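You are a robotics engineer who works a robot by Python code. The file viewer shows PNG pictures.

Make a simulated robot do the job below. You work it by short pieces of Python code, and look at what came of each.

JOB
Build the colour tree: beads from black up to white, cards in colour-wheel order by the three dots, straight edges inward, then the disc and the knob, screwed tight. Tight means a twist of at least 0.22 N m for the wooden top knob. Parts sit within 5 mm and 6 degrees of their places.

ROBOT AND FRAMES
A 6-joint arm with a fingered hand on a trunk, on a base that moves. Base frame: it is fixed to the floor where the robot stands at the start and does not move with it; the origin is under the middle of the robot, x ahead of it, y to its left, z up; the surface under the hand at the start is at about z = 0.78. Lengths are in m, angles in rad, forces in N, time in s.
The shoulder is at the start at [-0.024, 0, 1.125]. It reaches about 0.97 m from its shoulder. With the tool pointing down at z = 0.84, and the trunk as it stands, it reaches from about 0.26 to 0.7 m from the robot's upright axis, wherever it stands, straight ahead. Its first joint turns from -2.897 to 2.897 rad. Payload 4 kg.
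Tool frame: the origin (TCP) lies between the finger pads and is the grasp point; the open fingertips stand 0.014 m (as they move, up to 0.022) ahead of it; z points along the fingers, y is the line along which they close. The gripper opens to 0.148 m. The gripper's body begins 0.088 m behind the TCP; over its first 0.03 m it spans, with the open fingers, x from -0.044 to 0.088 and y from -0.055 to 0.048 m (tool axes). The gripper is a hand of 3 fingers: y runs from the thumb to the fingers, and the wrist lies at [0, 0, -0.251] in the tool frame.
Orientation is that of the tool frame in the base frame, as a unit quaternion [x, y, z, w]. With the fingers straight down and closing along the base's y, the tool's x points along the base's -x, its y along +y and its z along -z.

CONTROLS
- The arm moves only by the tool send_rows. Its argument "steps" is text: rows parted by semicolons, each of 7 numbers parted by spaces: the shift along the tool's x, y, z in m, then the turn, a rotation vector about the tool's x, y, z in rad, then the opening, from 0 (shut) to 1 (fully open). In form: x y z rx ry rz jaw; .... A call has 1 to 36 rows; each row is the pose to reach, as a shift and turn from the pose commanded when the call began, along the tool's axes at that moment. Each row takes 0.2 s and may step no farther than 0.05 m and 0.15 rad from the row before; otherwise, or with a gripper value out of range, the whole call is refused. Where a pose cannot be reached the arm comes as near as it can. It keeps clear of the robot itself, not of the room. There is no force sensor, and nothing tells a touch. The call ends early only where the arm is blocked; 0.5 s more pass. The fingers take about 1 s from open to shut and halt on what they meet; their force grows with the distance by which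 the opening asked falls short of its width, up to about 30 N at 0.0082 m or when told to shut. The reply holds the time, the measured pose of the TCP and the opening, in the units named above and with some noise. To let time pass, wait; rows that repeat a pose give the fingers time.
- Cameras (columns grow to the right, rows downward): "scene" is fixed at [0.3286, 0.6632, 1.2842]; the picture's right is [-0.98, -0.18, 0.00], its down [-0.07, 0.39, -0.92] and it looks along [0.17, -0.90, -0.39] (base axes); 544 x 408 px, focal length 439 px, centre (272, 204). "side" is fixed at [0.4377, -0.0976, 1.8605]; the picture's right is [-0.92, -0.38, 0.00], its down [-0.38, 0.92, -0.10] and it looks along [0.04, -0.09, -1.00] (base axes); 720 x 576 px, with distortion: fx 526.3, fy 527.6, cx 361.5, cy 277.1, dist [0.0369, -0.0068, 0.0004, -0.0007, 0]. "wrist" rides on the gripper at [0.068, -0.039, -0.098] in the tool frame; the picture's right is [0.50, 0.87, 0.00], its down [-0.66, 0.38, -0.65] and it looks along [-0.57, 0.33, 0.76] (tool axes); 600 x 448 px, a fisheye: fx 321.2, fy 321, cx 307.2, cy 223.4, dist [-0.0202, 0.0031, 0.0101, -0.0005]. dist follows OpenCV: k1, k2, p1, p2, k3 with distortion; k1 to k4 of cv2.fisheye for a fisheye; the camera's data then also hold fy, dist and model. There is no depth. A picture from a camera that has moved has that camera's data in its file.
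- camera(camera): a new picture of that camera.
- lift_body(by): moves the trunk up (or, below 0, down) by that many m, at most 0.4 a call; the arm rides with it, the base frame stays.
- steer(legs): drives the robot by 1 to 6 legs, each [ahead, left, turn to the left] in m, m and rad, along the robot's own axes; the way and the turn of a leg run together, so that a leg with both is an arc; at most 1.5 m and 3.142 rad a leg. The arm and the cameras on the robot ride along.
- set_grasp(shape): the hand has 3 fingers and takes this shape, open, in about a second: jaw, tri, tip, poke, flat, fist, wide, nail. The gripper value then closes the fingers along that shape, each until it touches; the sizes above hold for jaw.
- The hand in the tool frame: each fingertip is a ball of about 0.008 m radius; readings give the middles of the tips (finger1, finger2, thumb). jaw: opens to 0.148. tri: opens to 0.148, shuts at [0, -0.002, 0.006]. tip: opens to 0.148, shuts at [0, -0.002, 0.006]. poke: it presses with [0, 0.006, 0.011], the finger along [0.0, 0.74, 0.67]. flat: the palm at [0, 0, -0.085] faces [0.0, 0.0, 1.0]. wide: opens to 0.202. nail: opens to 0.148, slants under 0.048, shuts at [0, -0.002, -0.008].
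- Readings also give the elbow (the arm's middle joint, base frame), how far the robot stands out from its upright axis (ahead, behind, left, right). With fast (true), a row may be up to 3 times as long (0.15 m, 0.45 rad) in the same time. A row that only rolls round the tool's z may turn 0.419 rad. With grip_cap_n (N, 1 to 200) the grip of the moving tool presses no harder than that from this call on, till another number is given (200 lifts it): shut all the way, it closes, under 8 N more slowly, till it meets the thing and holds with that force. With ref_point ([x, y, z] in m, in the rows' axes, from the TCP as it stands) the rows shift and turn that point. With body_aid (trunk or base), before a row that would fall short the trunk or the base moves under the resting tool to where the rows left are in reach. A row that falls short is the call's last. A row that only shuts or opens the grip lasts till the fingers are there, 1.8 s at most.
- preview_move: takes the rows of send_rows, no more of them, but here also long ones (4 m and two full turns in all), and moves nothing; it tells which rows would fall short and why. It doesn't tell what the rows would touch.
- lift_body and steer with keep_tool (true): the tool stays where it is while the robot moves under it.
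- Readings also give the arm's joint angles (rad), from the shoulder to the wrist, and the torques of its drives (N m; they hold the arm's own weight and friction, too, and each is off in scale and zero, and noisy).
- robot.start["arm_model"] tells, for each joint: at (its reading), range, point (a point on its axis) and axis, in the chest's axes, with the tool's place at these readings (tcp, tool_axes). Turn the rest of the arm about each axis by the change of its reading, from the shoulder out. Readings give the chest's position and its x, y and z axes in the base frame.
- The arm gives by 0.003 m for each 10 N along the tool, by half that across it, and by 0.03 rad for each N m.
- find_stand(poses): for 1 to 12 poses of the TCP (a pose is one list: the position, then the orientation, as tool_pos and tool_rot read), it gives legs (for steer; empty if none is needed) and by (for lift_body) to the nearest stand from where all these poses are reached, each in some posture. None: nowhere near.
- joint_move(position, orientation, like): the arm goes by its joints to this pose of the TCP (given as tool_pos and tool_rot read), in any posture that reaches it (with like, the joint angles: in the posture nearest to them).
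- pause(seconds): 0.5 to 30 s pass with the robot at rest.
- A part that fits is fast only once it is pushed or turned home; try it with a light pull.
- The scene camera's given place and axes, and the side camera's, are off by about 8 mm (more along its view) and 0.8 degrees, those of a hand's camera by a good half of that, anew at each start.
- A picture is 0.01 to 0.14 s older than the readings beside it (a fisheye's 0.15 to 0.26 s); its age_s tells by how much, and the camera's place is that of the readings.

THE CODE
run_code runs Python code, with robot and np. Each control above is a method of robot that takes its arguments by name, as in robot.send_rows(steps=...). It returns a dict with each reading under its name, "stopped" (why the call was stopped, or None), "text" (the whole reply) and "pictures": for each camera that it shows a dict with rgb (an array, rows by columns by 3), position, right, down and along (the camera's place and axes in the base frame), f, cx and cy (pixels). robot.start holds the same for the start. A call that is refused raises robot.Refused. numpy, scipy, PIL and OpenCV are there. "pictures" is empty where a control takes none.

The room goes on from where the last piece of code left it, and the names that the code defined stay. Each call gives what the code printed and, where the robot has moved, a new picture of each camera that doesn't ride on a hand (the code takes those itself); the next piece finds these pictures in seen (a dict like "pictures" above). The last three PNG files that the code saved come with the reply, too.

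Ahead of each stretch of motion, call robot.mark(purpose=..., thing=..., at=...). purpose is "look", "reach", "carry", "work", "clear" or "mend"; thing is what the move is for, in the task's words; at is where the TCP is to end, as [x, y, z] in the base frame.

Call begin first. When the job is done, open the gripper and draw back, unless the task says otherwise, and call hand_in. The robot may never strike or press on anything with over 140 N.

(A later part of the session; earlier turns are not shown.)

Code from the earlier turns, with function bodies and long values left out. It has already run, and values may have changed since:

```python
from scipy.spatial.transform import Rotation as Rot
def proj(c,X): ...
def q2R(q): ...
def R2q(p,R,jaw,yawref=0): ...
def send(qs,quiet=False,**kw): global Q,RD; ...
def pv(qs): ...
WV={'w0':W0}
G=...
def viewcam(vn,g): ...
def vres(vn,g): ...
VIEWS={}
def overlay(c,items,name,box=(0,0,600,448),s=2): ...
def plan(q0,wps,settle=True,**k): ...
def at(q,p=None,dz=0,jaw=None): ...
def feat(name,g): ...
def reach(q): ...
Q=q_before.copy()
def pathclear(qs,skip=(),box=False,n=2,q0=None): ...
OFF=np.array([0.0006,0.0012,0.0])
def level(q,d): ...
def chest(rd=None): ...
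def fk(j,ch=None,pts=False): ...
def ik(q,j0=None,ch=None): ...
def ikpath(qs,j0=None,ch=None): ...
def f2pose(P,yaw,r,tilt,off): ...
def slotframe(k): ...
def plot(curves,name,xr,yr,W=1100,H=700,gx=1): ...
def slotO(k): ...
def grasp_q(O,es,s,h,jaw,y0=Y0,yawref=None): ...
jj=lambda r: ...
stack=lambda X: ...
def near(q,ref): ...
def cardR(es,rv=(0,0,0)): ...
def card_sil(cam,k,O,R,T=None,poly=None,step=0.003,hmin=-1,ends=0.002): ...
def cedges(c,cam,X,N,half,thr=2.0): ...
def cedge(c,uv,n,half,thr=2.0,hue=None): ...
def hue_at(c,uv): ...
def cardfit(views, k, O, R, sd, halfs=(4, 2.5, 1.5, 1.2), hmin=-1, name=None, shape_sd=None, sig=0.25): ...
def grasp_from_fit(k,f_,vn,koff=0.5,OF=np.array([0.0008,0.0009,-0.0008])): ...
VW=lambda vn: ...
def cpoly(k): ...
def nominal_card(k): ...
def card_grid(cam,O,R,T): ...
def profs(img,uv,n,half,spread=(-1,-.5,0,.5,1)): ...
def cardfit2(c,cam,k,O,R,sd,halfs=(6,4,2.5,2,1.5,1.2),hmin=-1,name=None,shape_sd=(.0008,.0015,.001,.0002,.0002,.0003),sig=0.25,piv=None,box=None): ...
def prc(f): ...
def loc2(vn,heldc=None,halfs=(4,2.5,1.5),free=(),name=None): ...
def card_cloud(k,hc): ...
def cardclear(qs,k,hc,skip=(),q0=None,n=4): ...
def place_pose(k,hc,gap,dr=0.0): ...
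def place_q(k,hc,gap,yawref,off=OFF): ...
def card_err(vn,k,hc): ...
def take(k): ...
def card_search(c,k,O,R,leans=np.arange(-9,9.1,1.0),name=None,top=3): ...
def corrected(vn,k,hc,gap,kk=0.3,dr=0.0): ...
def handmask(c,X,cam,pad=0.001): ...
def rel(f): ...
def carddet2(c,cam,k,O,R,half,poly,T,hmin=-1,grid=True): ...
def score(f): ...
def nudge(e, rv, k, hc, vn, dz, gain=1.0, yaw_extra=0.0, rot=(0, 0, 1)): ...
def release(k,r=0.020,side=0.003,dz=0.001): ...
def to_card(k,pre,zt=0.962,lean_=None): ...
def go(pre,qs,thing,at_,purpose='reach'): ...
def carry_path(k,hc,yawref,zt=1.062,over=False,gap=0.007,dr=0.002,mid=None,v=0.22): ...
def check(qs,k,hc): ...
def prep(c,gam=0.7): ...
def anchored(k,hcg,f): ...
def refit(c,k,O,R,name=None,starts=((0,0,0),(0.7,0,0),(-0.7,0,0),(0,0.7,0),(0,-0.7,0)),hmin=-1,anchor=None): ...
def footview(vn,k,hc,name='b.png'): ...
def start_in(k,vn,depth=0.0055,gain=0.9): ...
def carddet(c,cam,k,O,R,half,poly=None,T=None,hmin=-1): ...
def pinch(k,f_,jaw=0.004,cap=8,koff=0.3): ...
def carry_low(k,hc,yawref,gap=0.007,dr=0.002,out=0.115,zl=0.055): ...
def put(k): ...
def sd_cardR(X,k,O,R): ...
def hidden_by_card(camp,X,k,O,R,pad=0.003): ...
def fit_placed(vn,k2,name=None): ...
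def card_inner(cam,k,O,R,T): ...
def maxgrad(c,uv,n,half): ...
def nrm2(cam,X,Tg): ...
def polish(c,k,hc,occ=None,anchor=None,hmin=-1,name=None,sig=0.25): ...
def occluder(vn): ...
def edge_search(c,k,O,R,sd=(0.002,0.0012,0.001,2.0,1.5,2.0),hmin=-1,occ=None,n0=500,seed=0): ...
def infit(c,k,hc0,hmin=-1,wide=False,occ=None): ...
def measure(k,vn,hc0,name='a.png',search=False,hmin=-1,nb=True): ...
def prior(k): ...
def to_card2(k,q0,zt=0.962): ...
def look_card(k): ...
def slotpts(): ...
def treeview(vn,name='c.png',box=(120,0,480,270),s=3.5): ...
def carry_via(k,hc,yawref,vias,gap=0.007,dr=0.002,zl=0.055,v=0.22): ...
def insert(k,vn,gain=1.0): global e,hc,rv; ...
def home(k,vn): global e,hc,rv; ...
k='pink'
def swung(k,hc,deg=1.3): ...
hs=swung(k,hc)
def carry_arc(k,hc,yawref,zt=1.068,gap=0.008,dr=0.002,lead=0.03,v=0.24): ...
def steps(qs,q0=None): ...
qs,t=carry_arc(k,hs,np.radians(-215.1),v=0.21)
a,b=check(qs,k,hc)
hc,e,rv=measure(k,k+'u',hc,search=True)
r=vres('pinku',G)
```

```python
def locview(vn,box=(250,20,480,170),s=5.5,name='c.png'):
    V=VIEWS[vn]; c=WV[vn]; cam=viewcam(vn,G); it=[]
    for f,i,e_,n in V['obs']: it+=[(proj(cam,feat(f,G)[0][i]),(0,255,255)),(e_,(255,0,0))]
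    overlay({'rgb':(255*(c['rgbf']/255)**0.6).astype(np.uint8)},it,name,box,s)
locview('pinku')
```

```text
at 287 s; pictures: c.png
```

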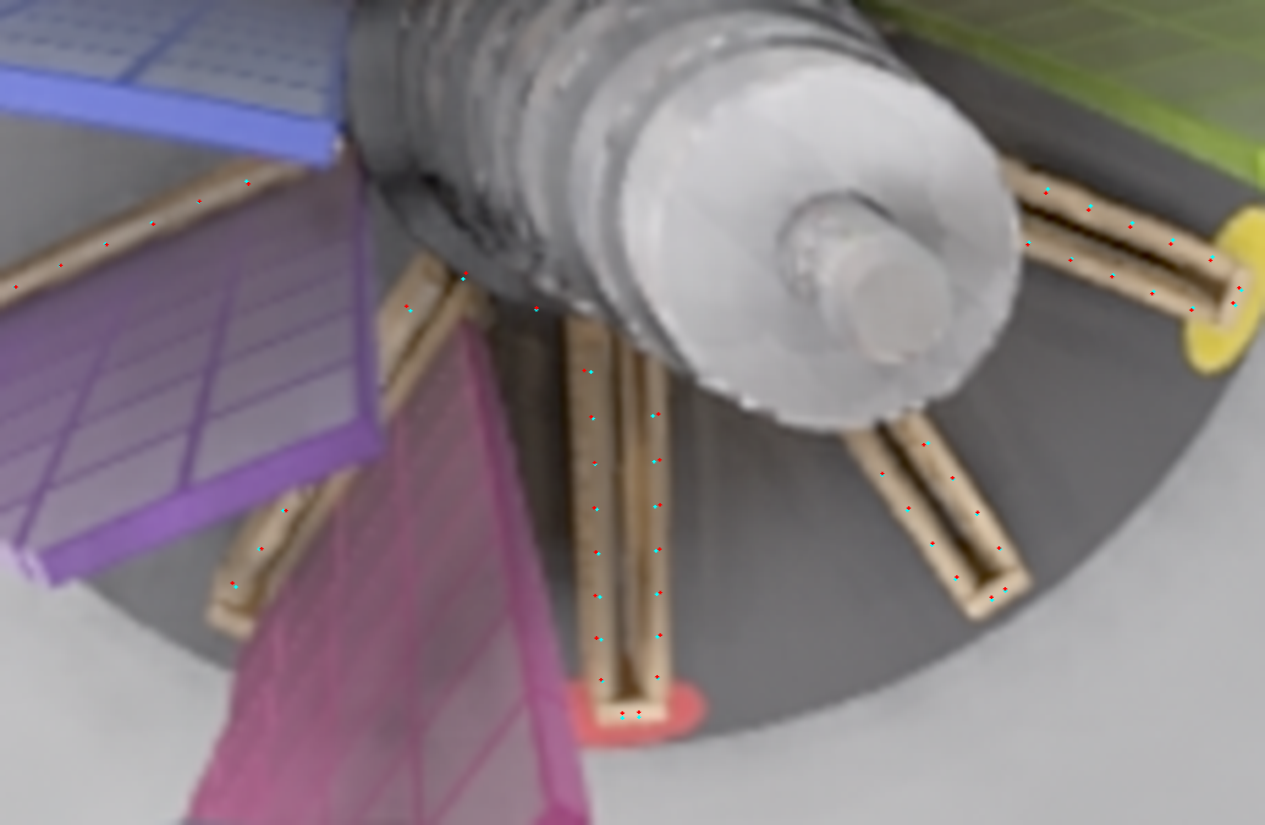

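```python
t=corrected(k+'u',k,hc,0.0025,kk=0.2); print(((t-Q)[:3]*1000).round(2),np.degrees((t-Q)[3:6]).round(2)); send(plan(Q,[t],v=0.03,w=0.2))
hc,e,rv=measure(k,k+'v',hc,nb=False); locview(k+'v')
```

```text
[ 0.34 -0.86 -6.59] [ 0.65  0.48 -1.04]
t=287.6 pos=[ 0.2356 -0.2856  0.9271] yaw=-214.7 tilt=[ 1.6 -2.4] err_mm=[-0.6  2.7  0.4] w=0.001 stop=None
   tips [[0.0055, 0.0046, 0.0052], [-0.0057, 0.0032, 0.0052], [0.0003, -0.0099, 0.0053]] j [0.953, 0.19, 0.0, 2.445, 0.375, 0.454, 0.888] tq [1.86, -11.44, -0.68, -4.8, 0.24, 0.16, 0.08]
loc pinkv [56, 6] 0.45 [ 0.77 -0.82 -0.21 -1.13 -1.1   2.81]
shift mm [-0.56 -0.57  1.9 ] rot deg [ 2.85 -0.92 -0.51] shape [ 0.  -0.   0.   0.1 -0.  -0. ] bottom [  1.77   2.42 113.99] +- [0.19 0.11 0.43] res 0.21 (66, 107, 6)
bottom-slot (radial,side,gap) mm [-0.01  0.04  2.27] card rot deg (lean,in-plane,yaw) [0.08 0.28 0.11] tool-cmd [ 0.85  1.16 -0.14]
shift mm [-0.56 -0.62  1.8 ] rot deg [ 2.85 -0.9  -0.58] shape [ 0. -0.  0.  0. -0.  0.] bottom [  1.8    2.37 114.1 ] +- [0.2  0.12 0.49] res 0.24 (62, 137, 0)
bottom-slot (radial,side,gap) mm [-0.05 -0.01  2.17] card rot deg (lean,in-plane,yaw) [0.09 0.3  0.05] tool-cmd [ 0.85  1.16 -0.14]
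bottom-slot (radial,side,gap) mm [-0.03  0.02  2.22] card rot deg (lean,in-plane,yaw) [0.08 0.29 0.08] tool-cmd [ 0.85  1.16 -0.14]
at 288 s; pictures: scene, side, a.png, b.png, c.png
```

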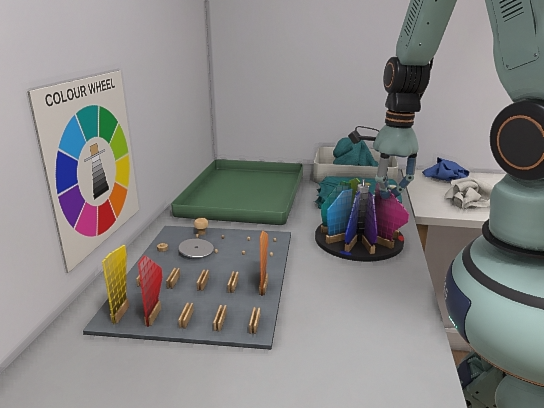

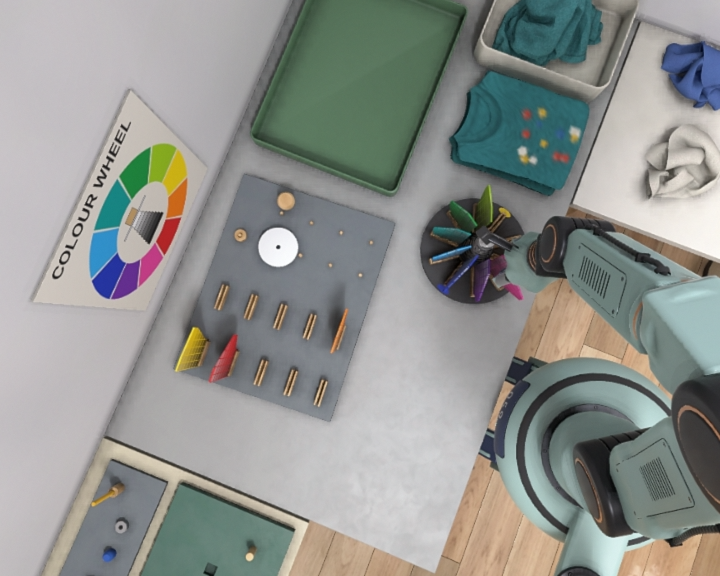

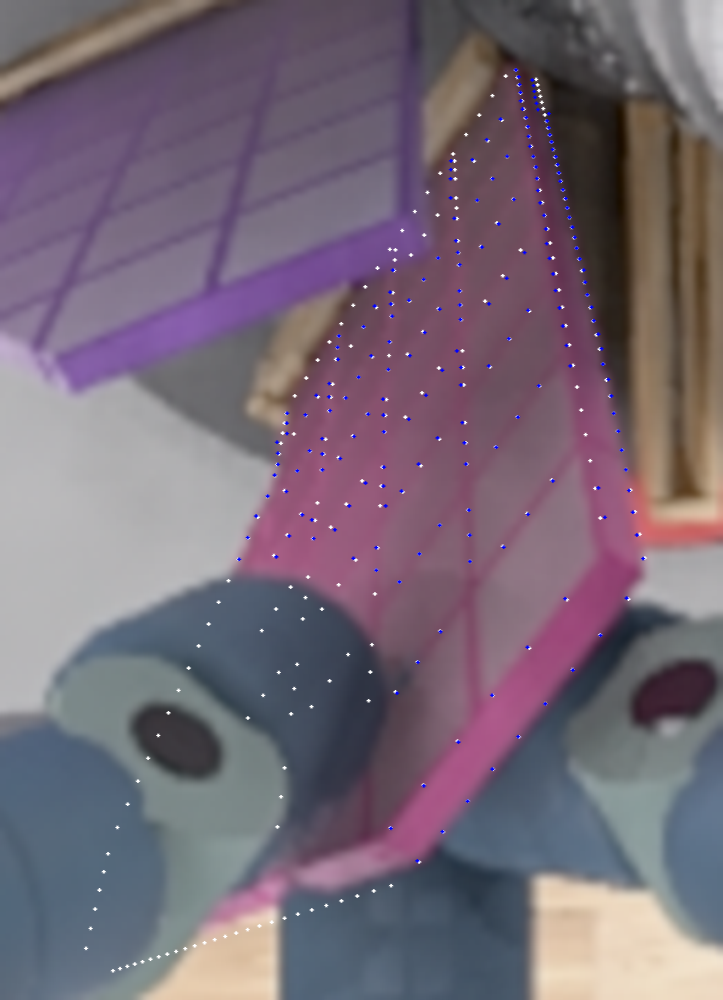

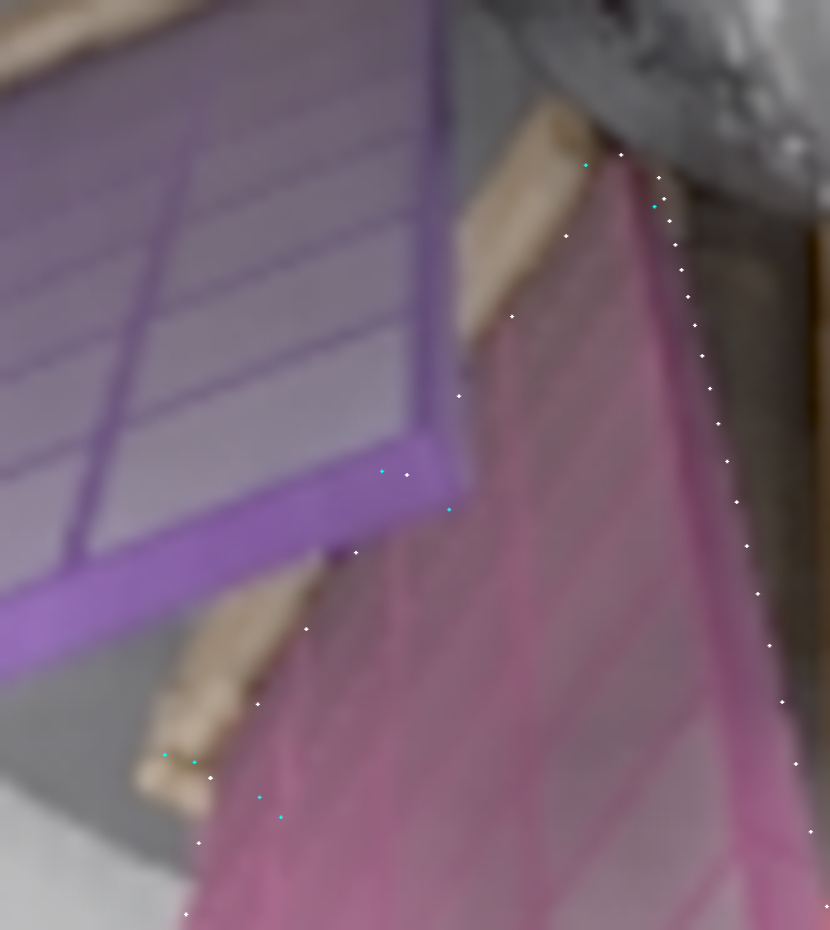

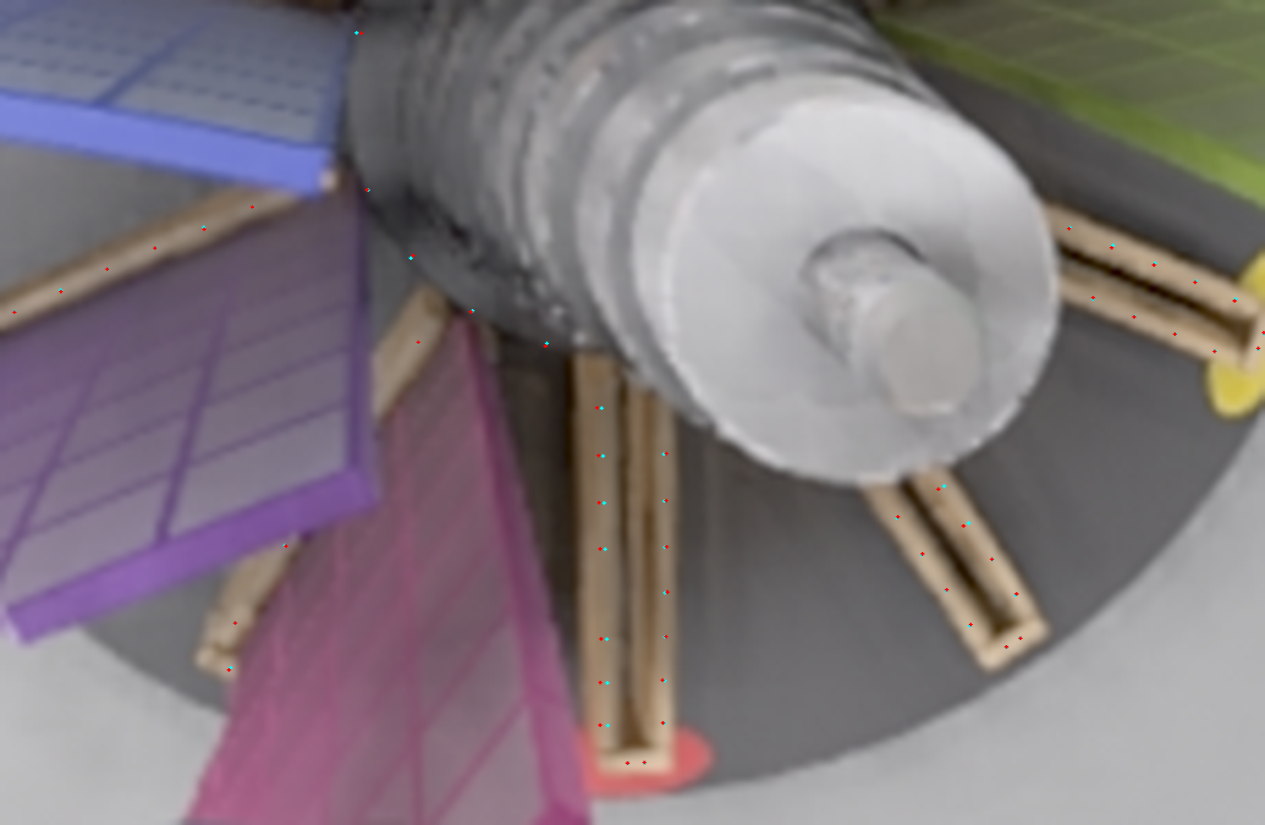

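```python
insert(k,k+'v')
```

```text
t=288.8 pos=[ 0.2343 -0.2868  0.9202] yaw=-214.7 tilt=[ 1.6 -2.5] err_mm=[-1.9  1.5  1.2] w=0.001 stop=None
   tips [[0.0055, 0.0046, 0.0052], [-0.0057, 0.0032, 0.0052], [0.0003, -0.0099, 0.0053]] j [0.951, 0.211, 0.0, 2.452, 0.396, 0.429, 0.866] tq [1.56, -11.35, -0.92, -3.98, 0.25, 0.05, 0.05]
loc pinkw [55, 4] 0.51 [ 1.88 -0.2   0.37 -1.1  -2.13  1.32]
shift mm [-0.57 -0.59  1.86] rot deg [ 2.94 -1.01 -0.66] shape [-0.   0.   0.   0.1 -0.  -0. ] bottom [  1.6    2.57 114.03] +- [0.2  0.12 0.44] res 0.19 (58, 98, 0)
bottom-slot (radial,side,gap) mm [ 0.4   0.07 -4.19] card rot deg (lean,in-plane,yaw) [ 0.09  0.24 -0.09] tool-cmd [0.56 1.31 1.16]
shift mm [-0.62 -0.65  1.82] rot deg [ 2.93 -1.   -0.69] shape [-0.   0.1  0.   0.  -0.  -0. ] bottom [  1.66   2.5  114.07] +- [0.21 0.13 0.49] res 0.24 (55, 123, 0)
bottom-slot (radial,side,gap) mm [ 0.34  0.   -4.22] card rot deg (lean,in-plane,yaw) [ 0.09  0.25 -0.12] tool-cmd [0.56 1.31 1.16]
bottom-slot (radial,side,gap) mm [ 0.37  0.04 -4.21] card rot deg (lean,in-plane,yaw) [ 0.09  0.25 -0.1 ] tool-cmd [0.56 1.31 1.16]
moved in hand 0.3 z err 1.2
t=289.7 pos=[ 0.2367 -0.2863  0.9085] yaw=-214.7 tilt=[ 1.6 -2.5] err_mm=[0.3 2.1 2.9] w=0.0018 stop=None
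   tips [[0.0055, 0.0046, 0.0052], [-0.0057, 0.0032, 0.0052], [0.0003, -0.0091, 0.0061]] j [0.948, 0.244, 0.0, 2.456, 0.433, 0.393, 0.829] tq [1.53, -8.83, -0.91, -2.07, 0.15, 0.16, 0.04]
loc pinkz [49, 4] 0.37 [ 0.49 -0.23  0.12 -0.61 -0.45  1.43]
shift mm [-0.6  -0.55  1.92] rot deg [ 2.91 -1.17 -0.69] shape [ 0. -0.  0.  0. -0. -0.] bottom [  1.32   2.55 113.97] +- [0.25 0.15 0.5 ] res 0.24 (47, 96, 0)
bottom-slot (radial,side,gap) mm [  0.9    0.04 -15.89] card rot deg (lean,in-plane,yaw) [ 0.14  0.03 -0.08] tool-cmd [0.37 1.61 2.8 ]
at 290 s; pictures: scene, side, b.png, a.png
```

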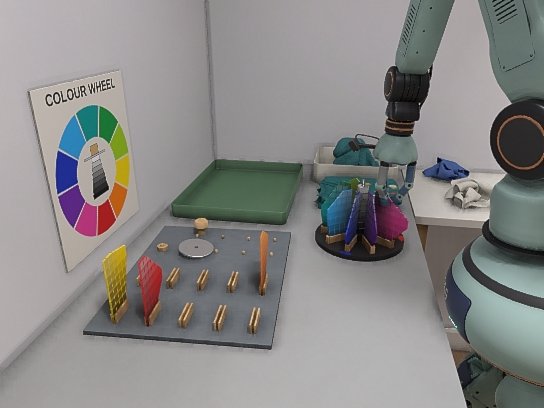

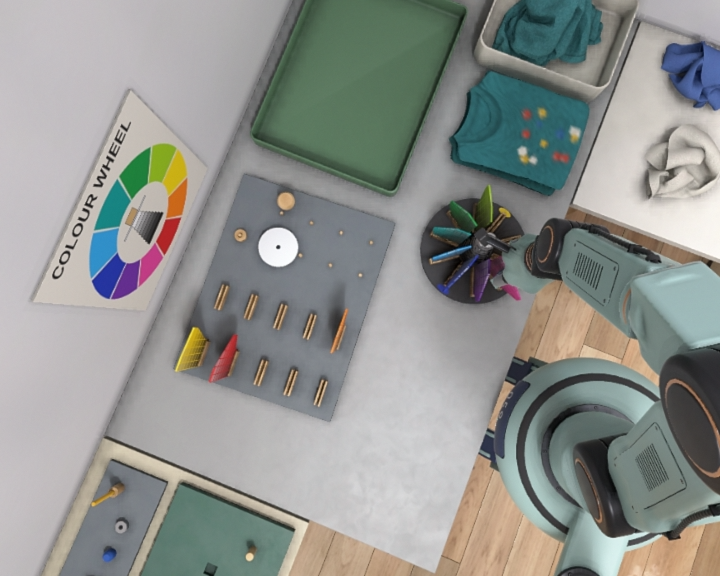

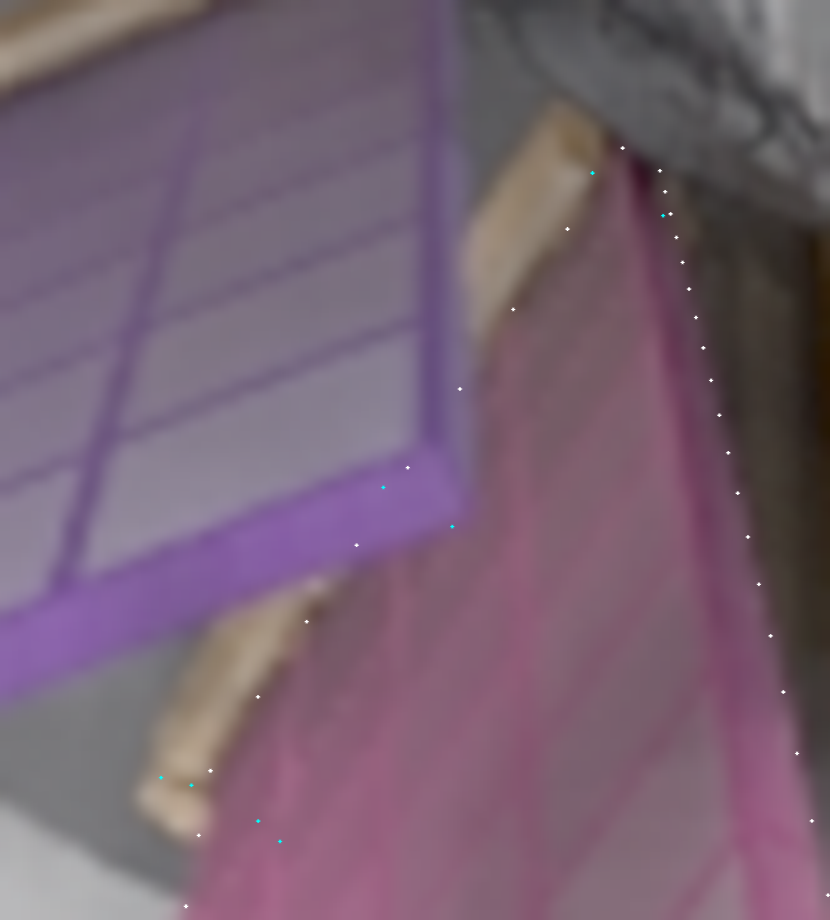

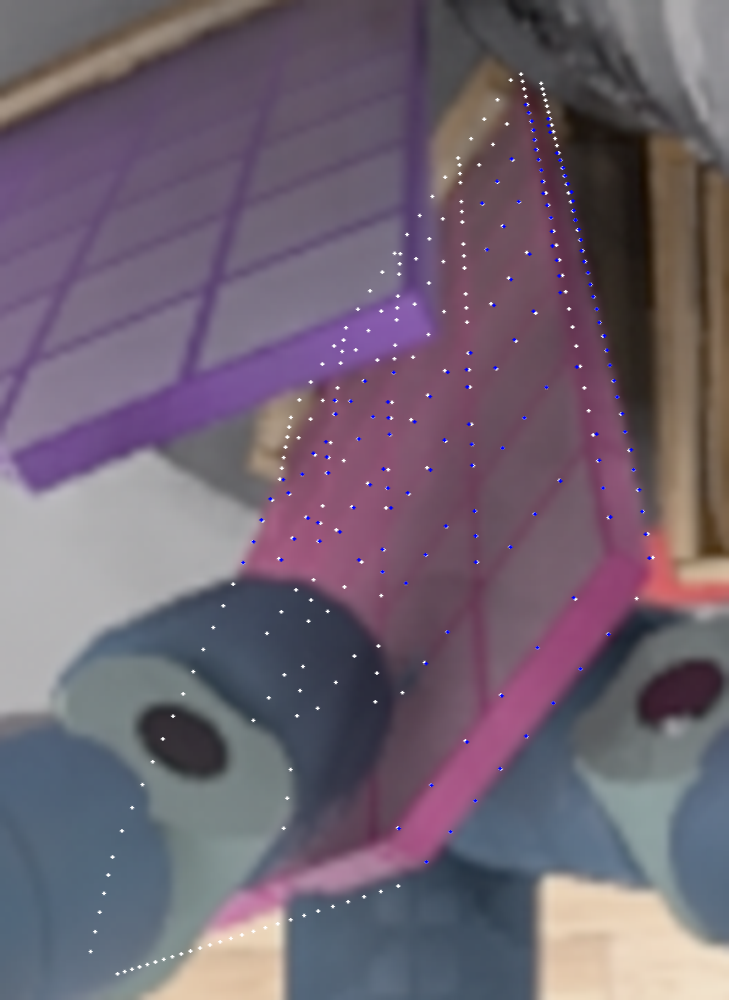

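```python
pre=release(k,r=0.0185,side=0.003,dz=0.0035); qs,g=to_card('red',pre)
print(pathclear(qs,q0=pre[-1])); al=np.vstack([pre,qs]); print(len(al),pv(al[:36]),steps(al))
pc=pathclear(qs[2:],q0=qs[1]); print(pc); J=ikpath(al); print(J[:,5].min(),min(reach(q) for q in al)); assert pc[0][0]>3
```

```text
[(-0.7, 'T_pink', 'th'), (3.8, 'red', 'f1'), (10.6, 'T_purple', 'th'), (28.2, 'T_blue', 'f1')]
24 every row is in reach (np.float64(0.033793067708598676), np.float64(0.1391504191151851))
[(3.8, 'red', 'f1'), (14.7, 'T_pink', 'f1'), (23.0, 'T_purple', 'th'), (28.2, 'T_blue', 'f1')]
0.4060397795158434 0.320745590504377
at 290 s; pictures: scene, side
```

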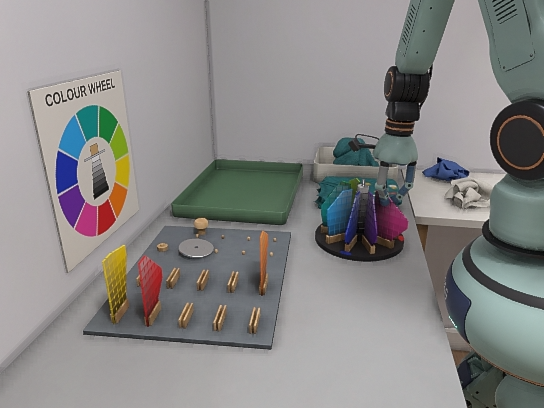

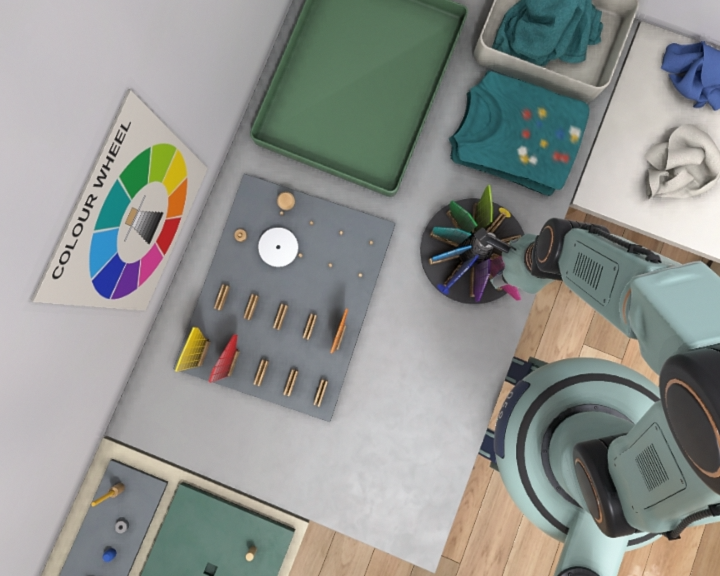

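```python
go(pre,qs,'red card',g[:3]); k='red'; f_=look_card(k)
```

```text
t=295.3 pos=[0.6636 0.0672 0.9179] yaw=-86.4 tilt=[-0.3  0.2] err_mm=[ 0.6  2.7 -1.4] w=0.0378 stop=None
   tips [[0.0226, 0.0128, 0.0061], [-0.0227, 0.0133, 0.0059], [0.0, -0.0267, 0.0065]] j [-0.176, 0.799, 0.0, 1.197, -0.033, 1.018, 0.127] tq [0.61, -22.99, -0.79, -6.82, 0.29, 0.11, 0.0]
shift mm [0.61 1.06 0.89] rot deg [ 0.09 -0.13 -0.02] shape [-0.3  0.8  0.   0.1 -0.   0. ] bottom [660.09  66.54 790.6 ] +- [0.27 0.17 0.68] res 0.18 (51, 109, 0)
[102, 103]
at 295 s; pictures: scene, side, a.png
```

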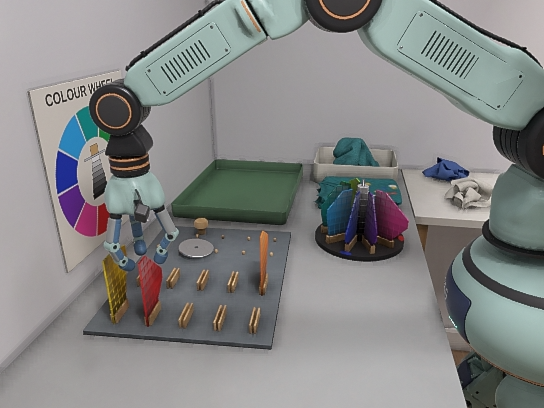

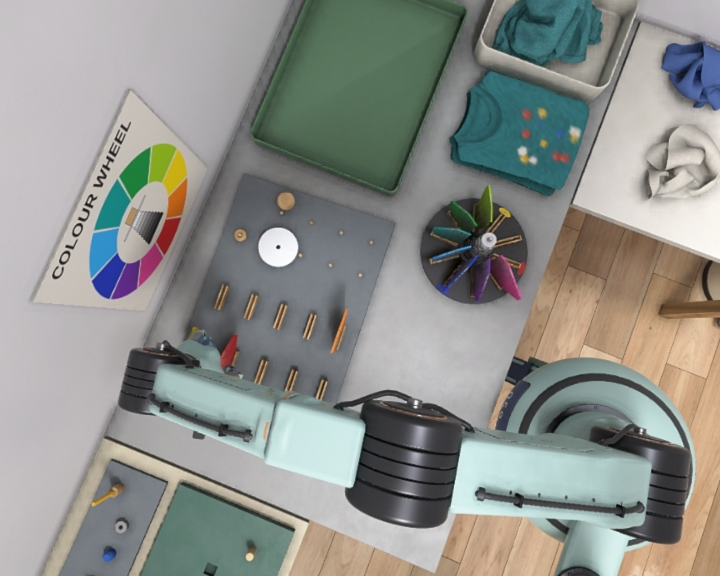

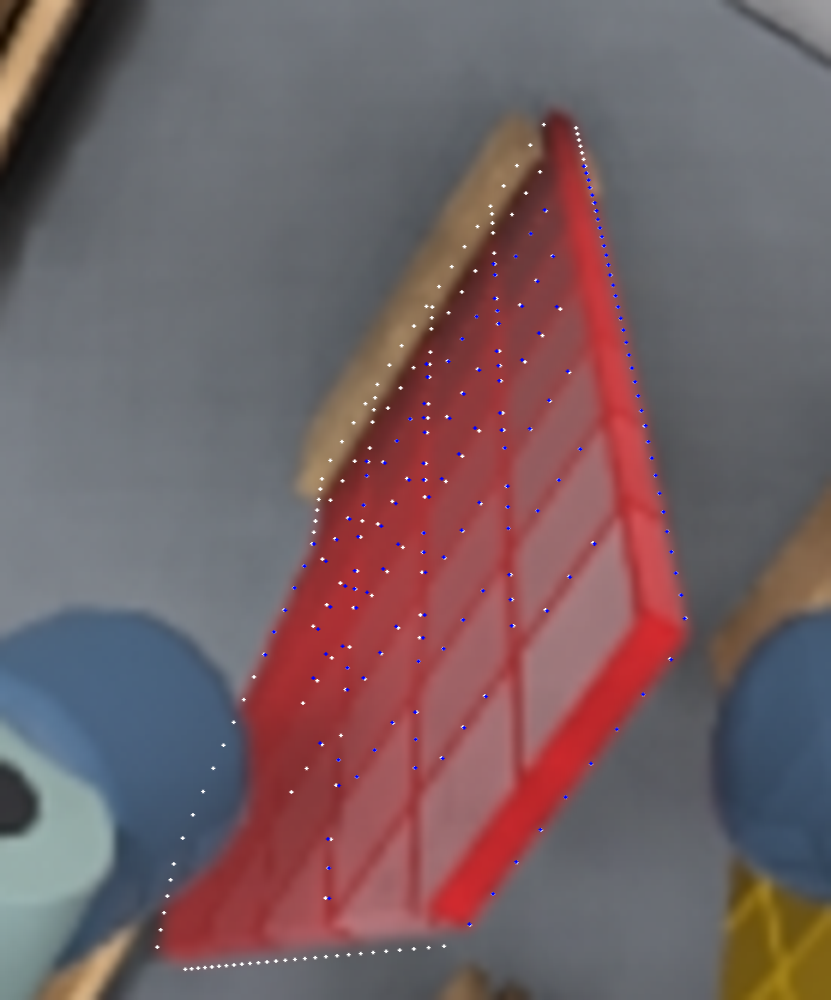

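```python
hc=pinch(k,f_)
hs=swung(k,hc,1.8); print((hs['O']+hs['R']@[0.028,0,0])*1000)
qs,t=carry_arc(k,hs,np.radians(-179.1),v=0.21); a,b=check(qs,k,hc); print(steps(qs))
print(t, np.degrees(t[3:6])); print(np.c_[qs[:,:3].round(3),np.degrees(qs[:,3]).round(0)])
```

```text
move [ -1.8  -1.  -14.2  -1.6]
t=297.6 pos=[0.6617 0.0635 0.9025] yaw=-86.4 tilt=[-0.4  0.1] err_mm=[ 0.5 -0.  -2.6] w=0.0048 stop=None
   tips [[0.0092, 0.0056, 0.0059], [-0.0054, 0.0038, 0.0078], [0.0005, -0.0123, 0.0062]] j [-0.175, 0.813, 0.0, 1.218, -0.033, 0.983, 0.127] tq [-0.14, -22.91, -0.44, -7.29, 0.21, 0.06, 0.01]
shift mm [-0.29 -0.71  1.82] rot deg [ 0.45 -0.26 -0.65] shape [-0.   0.1  0.   0.1 -0.   0. ] bottom [  1.81  -2.34 111.18] +- [0.22 0.16 0.62] res 0.15 (49, 86, 0)
kinematic foot z 113.0
[  1.77     0.9613 111.1259]
26 card [(13.6, 'stack'), (17.7, 'T_pink'), (32.5, 'rod'), (36.5, 'T_purple')] hand [(21.3, 'T_pink', 'th'), (26.2, 'stack', 'f1'), (32.2, 'yellow', 'f1'), (35.5, 'rod', 'f1')] every row is in reach j4max 2.34 j6min 0.53 j7 0.1 0.42 reach 0.634 0.356
(np.float64(0.04075884462547223), np.float64(0.11604690102558014))
[ 0.2262 -0.3281  0.9295 -3.1157  0.0394 -0.0039  0.004 ] [-178.5178    2.2577   -0.2208]
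[[   0.661    0.064    0.914  -86.   ]
 [   0.661    0.063    0.929  -86.   ]
 [   0.657    0.06     0.955  -86.   ]
 [   0.651    0.054    0.993  -86.   ]
 [   0.645    0.049    1.031  -86.   ]
 [   0.629    0.035    1.062  -89.   ]
 [   0.599    0.009    1.069  -95.   ]
 [   0.568   -0.018    1.069 -101.   ]
 [   0.538   -0.045    1.07  -108.   ]
 [   0.507   -0.072    1.07  -115.   ]
 [   0.476   -0.098    1.071 -121.   ]
 [   0.445   -0.125    1.072 -128.   ]
 [   0.415   -0.152    1.072 -135.   ]
 [   0.384   -0.179    1.073 -141.   ]
 [   0.353   -0.205    1.073 -148.   ]
 [   0.322   -0.232    1.074 -155.   ]
 [   0.292   -0.259    1.075 -161.   ]
 [   0.261   -0.286    1.075 -168.   ]
 [   0.23    -0.313    1.076 -175.   ]
 [   0.215   -0.328    1.054 -179.   ]
 [   0.218   -0.328    1.023 -179.   ]
 [   0.221   -0.328    0.992 -179.   ]
 [   0.224   -0.328    0.961 -179.   ]
 [   0.226   -0.328    0.938 -179.   ]
 [   0.226   -0.328    0.93  -179.   ]
 [   0.226   -0.328    0.929 -179.   ]]
at 298 s; pictures: scene, side, b.png
```

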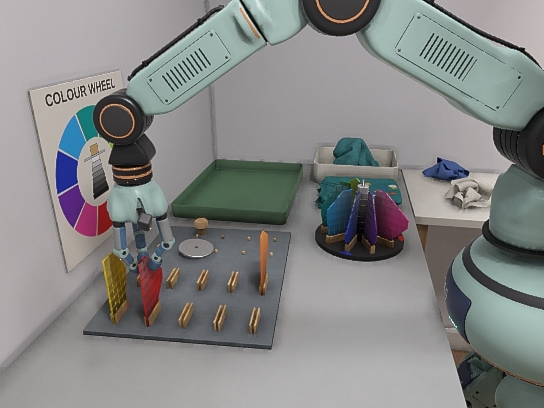

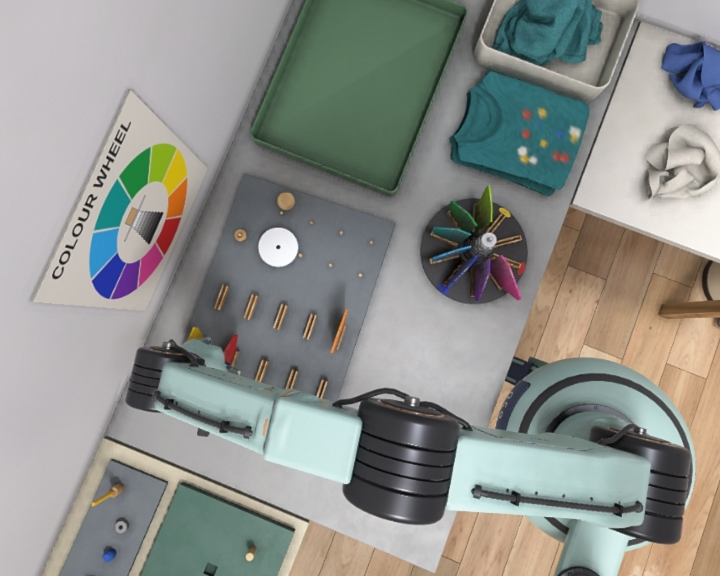

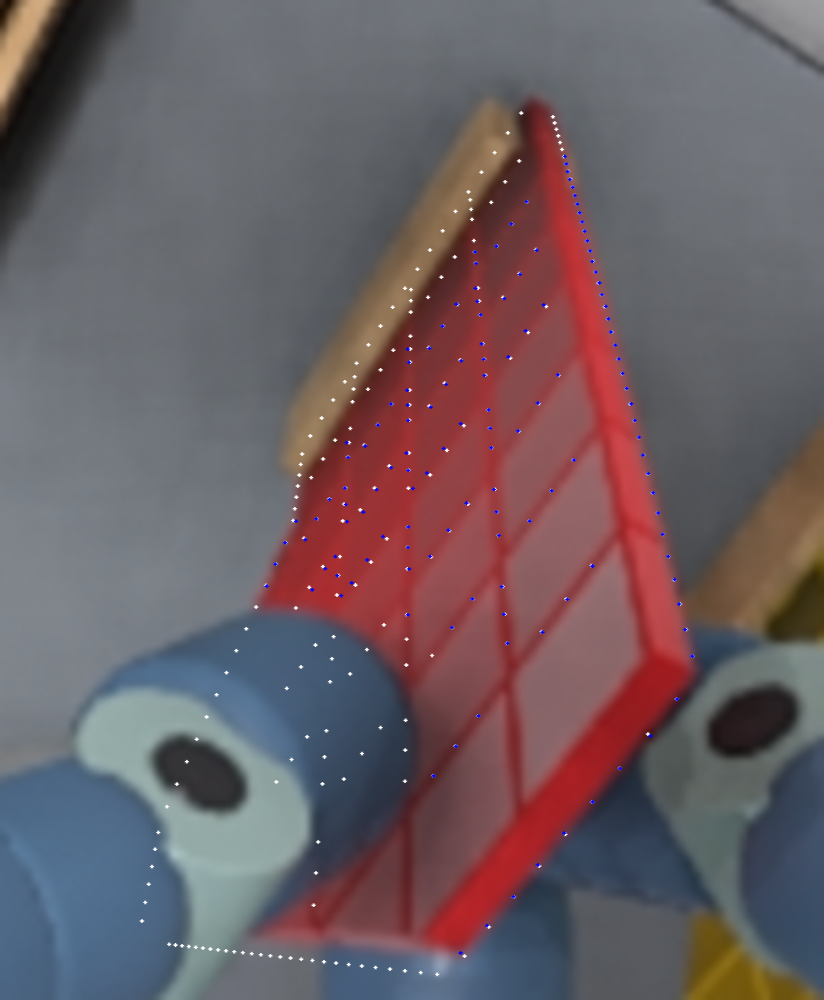

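```python
robot.mark(purpose='carry',thing='red card',at=(t[:3]-[0,0,0.024]).round(3).tolist())
send(qs)
hc,e,rv=measure(k,k+'u',hc,search=True)
```

```text
t=303.0 pos=[ 0.226  -0.3249  0.9311] yaw=-178.9 tilt=[ 1.9 -0.2] err_mm=[-0.2  3.2  1.6] w=0.0026 stop=None
   tips [[0.0058, 0.0033, 0.0054], [-0.006, 0.003, 0.0042], [-0.0001, -0.0102, 0.0059]] j [1.021, 0.244, 0.0, 2.344, 0.271, 0.525, 0.295] tq [1.32, -11.98, -0.48, -5.67, 0.26, -0.01, 0.05]
loc redu [49, 1] 0.69 [ 1.07 -0.81 -0.28 -0.43 -1.65 -1.5 ]
pink in slot: shift [ 0.9  0.3 -0.6] rot [-1.45 -0.16  0.06] 0.2 (93, 112, 0)
shift mm [-0.32 -1.23  2.83] rot deg [ 3.68 -1.25 -0.44] shape [ 0.  -0.1  0.   0.2 -0.1 -0. ] bottom [ -0.03   3.15 109.97] +- [0.19 0.11 0.44] res 0.18 (65, 98, 7)
bottom-slot (radial,side,gap) mm [ 3.16  1.75 10.03] card rot deg (lean,in-plane,yaw) [ 1.8  -0.83 -0.15] tool-cmd [0.93 2.42 0.97]
shift mm [-0.36 -1.31  2.82] rot deg [ 3.72 -1.22 -0.45] shape [ 0.  -0.1  0.   0.1 -0.  -0. ] bottom [  0.05   3.14 109.98] +- [0.2  0.12 0.5 ] res 0.18 (61, 117, 0)
bottom-slot (radial,side,gap) mm [ 3.08  1.74 10.02] card rot deg (lean,in-plane,yaw) [ 1.84 -0.81 -0.16] tool-cmd [0.93 2.42 0.97]
bottom-slot (radial,side,gap) mm [ 3.12  1.74 10.02] card rot deg (lean,in-plane,yaw) [ 1.82 -0.82 -0.16] tool-cmd [0.93 2.42 0.97]
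at 303 s; pictures: scene, side, a.png, b.png
```

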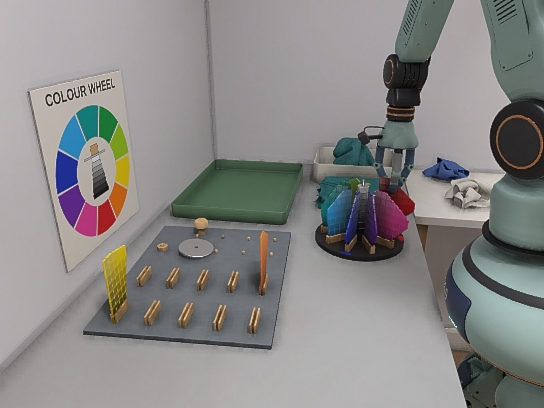

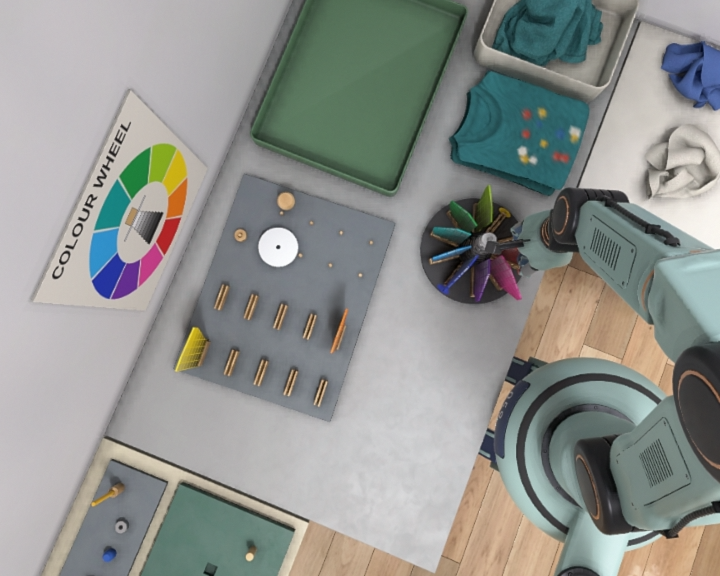

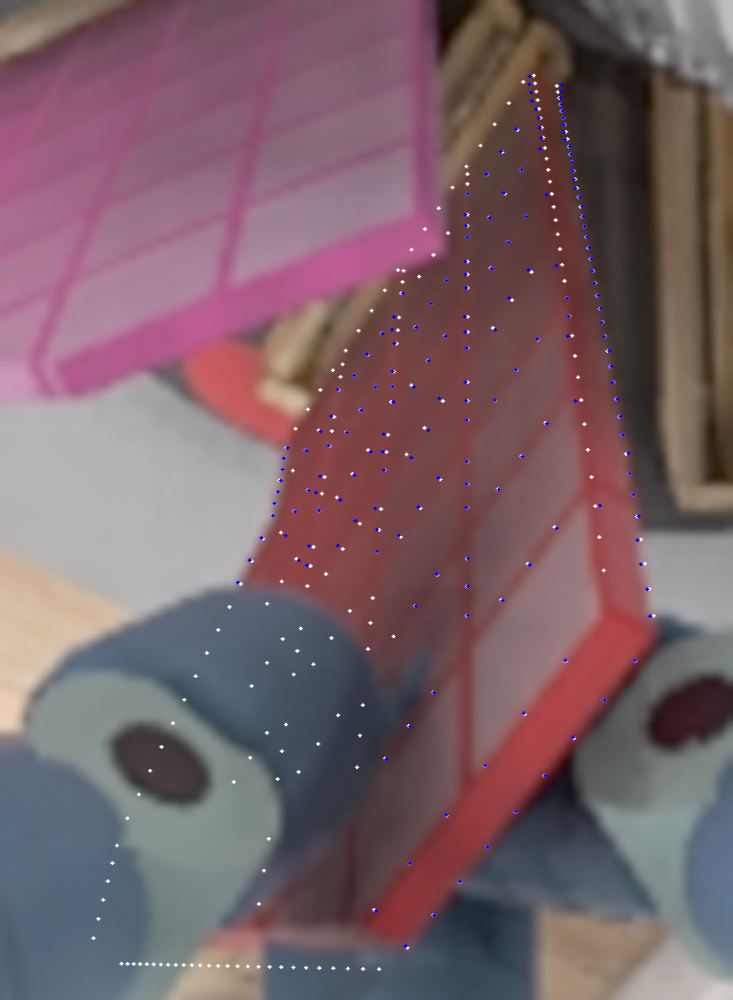

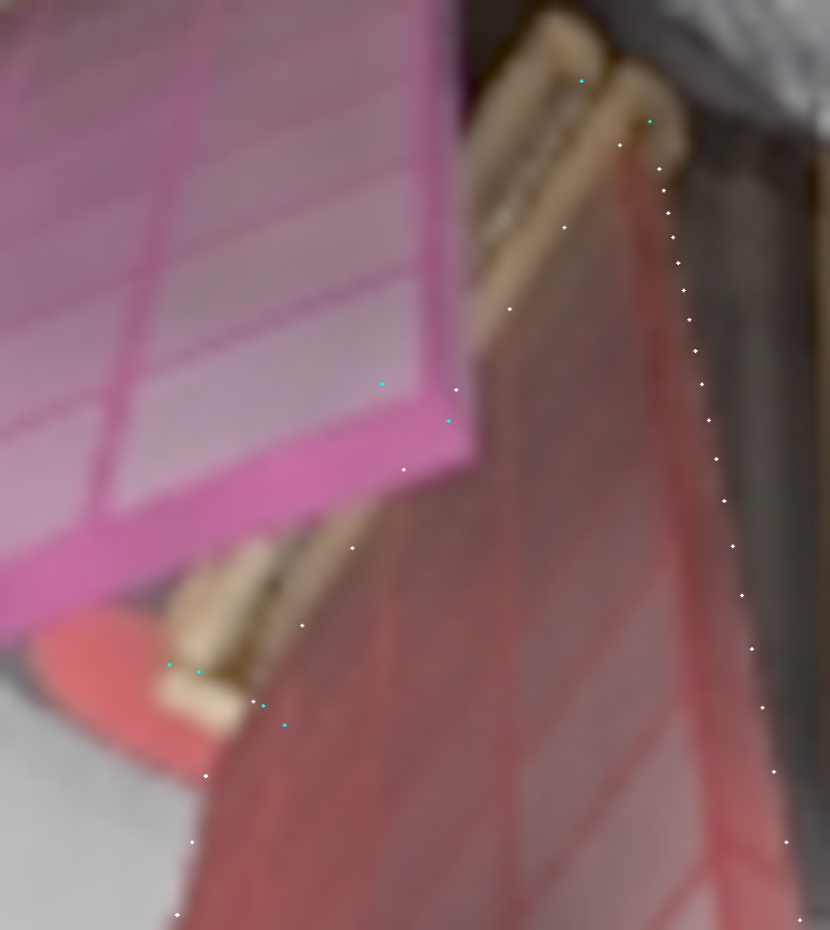

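```python
locview('redu',box=(170,0,480,190),s=4.2)
print({a:round(G[a],4) for a in G if not ('_' in a)})
```

```text
{'tx': np.float64(0.2927), 'ty': np.float64(-0.3225), 'tth': np.float64(0.0146), 'zs': np.float64(0.8104), 'zh': np.float64(0.8101), 'rhub': np.float64(0.0328), 'wall': np.float64(0.004), 'rend': np.float64(0.0921), 'zb': np.float64(0.8024), 'rh': np.float64(0.0042), 'zrod': np.float64(0.9377), 'Bx': np.float64(0.4607), 'By': np.float64(-0.3129), 'trth': np.float64(0.0646), 'ztr': np.float64(0.7866), 'LU': np.float64(0.326), 'LV': np.float64(0.414), 'zd': np.float64(0.795), 'dx': np.float64(0.6606), 'dy': np.float64(-0.1788), 'rdisc': np.float64(0.04), 'b1x': np.float64(0.5412), 'b1y': np.float64(-0.1564), 'b2x': np.float64(0.5266), 'b2y': np.float64(-0.2268), 'b3x': np.float64(0.7563), 'b3y': np.float64(-0.2582), 'b4x': np.float64(0.6124), 'b4y': np.float64(-0.2738), 'b5x': np.float64(0.7501), 'b5y': np.float64(-0.1298), 'b6x': np.float64(0.6277), 'b6y': np.float64(0.0714), 'b7x': np.float64(0.5679), 'b7y': np.float64(0.0228), 'b8x': np.float64(0.5126), 'b8y': np.float64(-0.0119), 'hex': np.float64(-0.0028), 'Sx': np.float64(-0.0028), 'Cx': np.float64(0.0006), 'hey': np.float64(-0.0004), 'Sy': np.float64(0.0026), 'Cy': np.float64(-0.0037), 'hez': np.float64(-0.005), 'Sz': np.float64(0.0076), 'Cz': np.float64(-0.0069), 'hea': np.float64(-0.0052), 'Sa': np.float64(-0.003), 'Ca': np.float64(-0.001), 'heb': np.float64(0.0053), 'Sb': np.float64(-0.0046), 'Cb': np.float64(-0.0005), 'hec': np.float64(-0.0012), 'Sc': np.float64(0.0071), 'Cc': np.float64(0.0007), 'ox': np.float64(-0.0007), 'oy': np.float64(-0.0004), 'oth': np.float64(0.0003), 'PBx': np.float64(0.4628), 'PBy': np.float64(-0.3162), 'PBz': np.float64(0.7869), 'PAx': np.float64(0.7906), 'PAy': np.float64(-0.2952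), 'PAz': np.float64(0.7866), 'PCx': np.float64(0.4338), 'PCy': np.float64(0.1003), 'PCz': np.float64(0.7869), 'Pp1x': np.float64(0.4926), 'Pp1y': np.float64(-0.2601), 'Pp1z': np.float64(0.793), 'Pp2x': np.float64(0.4878), 'Pp2y': np.float64(-0.1897), 'Pp2z': np.float64(0.7932), 'Pp3x': np.float64(0.5566), 'Pp3y': np.float64(-0.2559), 'Pp3z': np.float64(0.7932), 'Pp4x': np.float64(0.6159), 'Pp4y': np.float64(-0.1817), 'Pp4z': np.float64(0.7931), 'Pdiscx': np.float64(0.663), 'Pdiscy': np.float64(-0.1799), 'Pdiscz': np.float64(0.7983), 'tdel': np.float64(-0.0027), 'trho': np.float64(0.0098), 'b1r': np.float64(0.0266)}
at 303 s; pictures: c.png
```

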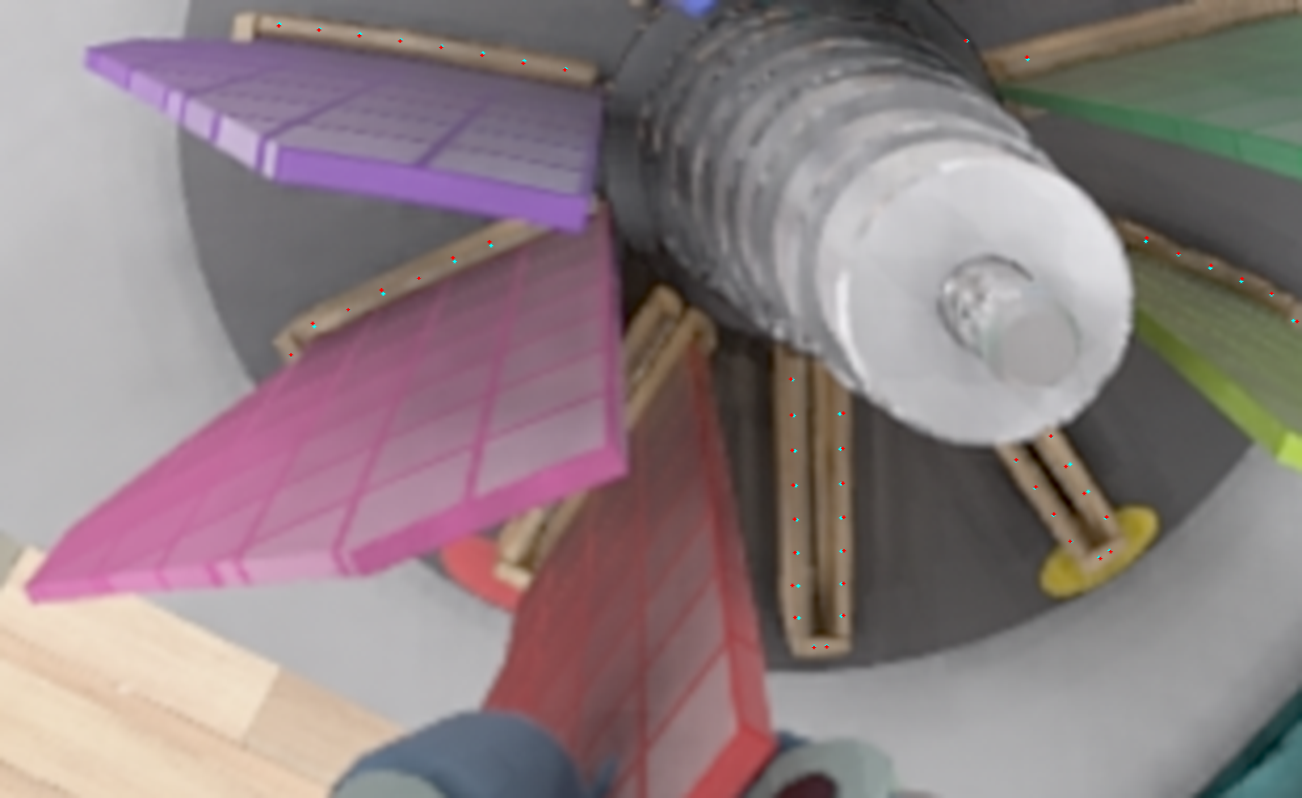

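```python
t=corrected(k+'u',k,hc,0.0027,kk=0.2); print(((t-Q)[:3]*1000).round(2),np.degrees((t-Q)[3:6]).round(2)); send(plan(Q,[t],v=0.03,w=0.2))
hc,e,rv=measure(k,k+'v',hc,nb=False)
```

```text
[ 1.64 -1.49 -7.22] [ 0.17  1.84 -0.79]
t=303.9 pos=[ 0.2273 -0.327   0.9227] yaw=-178.7 tilt=[ 3.8 -0.6] err_mm=[-0.5  2.6  0.5] w=0.0027 stop=None
   tips [[0.0058, 0.0033, 0.0054], [-0.006, 0.003, 0.0042], [-0.0001, -0.0102, 0.0059]] j [1.037, 0.281, 0.0, 2.323, 0.312, 0.543, 0.239] tq [2.43, -12.23, -0.66, -4.39, 0.26, 0.11, 0.07]
loc redv [55, 3] 0.54 [ 0.81 -0.16 -0.48  0.64 -1.5  -1.56]
shift mm [-0.25 -1.12  2.69] rot deg [ 3.46 -1.45 -0.48] shape [-0.   0.   0.   0.1 -0.   0. ] bottom [ -0.48   2.84 110.13] +- [0.19 0.11 0.44] res 0.2 (63, 92, 9)
bottom-slot (radial,side,gap) mm [ 1.72 -0.97  1.65] card rot deg (lean,in-plane,yaw) [-0.37 -0.61 -0.08] tool-cmd [ 0.38  2.59 -0.13]
shift mm [-0.28 -1.14  2.6 ] rot deg [ 3.54 -1.57 -0.48] shape [ 0.  -0.1  0.   0.1 -0.1 -0. ] bottom [ -0.68   2.97 110.21] +- [0.21 0.13 0.5 ] res 0.23 (59, 118, 0)
bottom-slot (radial,side,gap) mm [ 1.92 -0.84  1.56] card rot deg (lean,in-plane,yaw) [-0.29 -0.73 -0.08] tool-cmd [ 0.38  2.59 -0.13]
bottom-slot (radial,side,gap) mm [ 1.82 -0.9   1.6 ] card rot deg (lean,in-plane,yaw) [-0.33 -0.67 -0.08] tool-cmd [ 0.38  2.59 -0.13]
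at 304 s; pictures: scene, side, a.png, b.png
```

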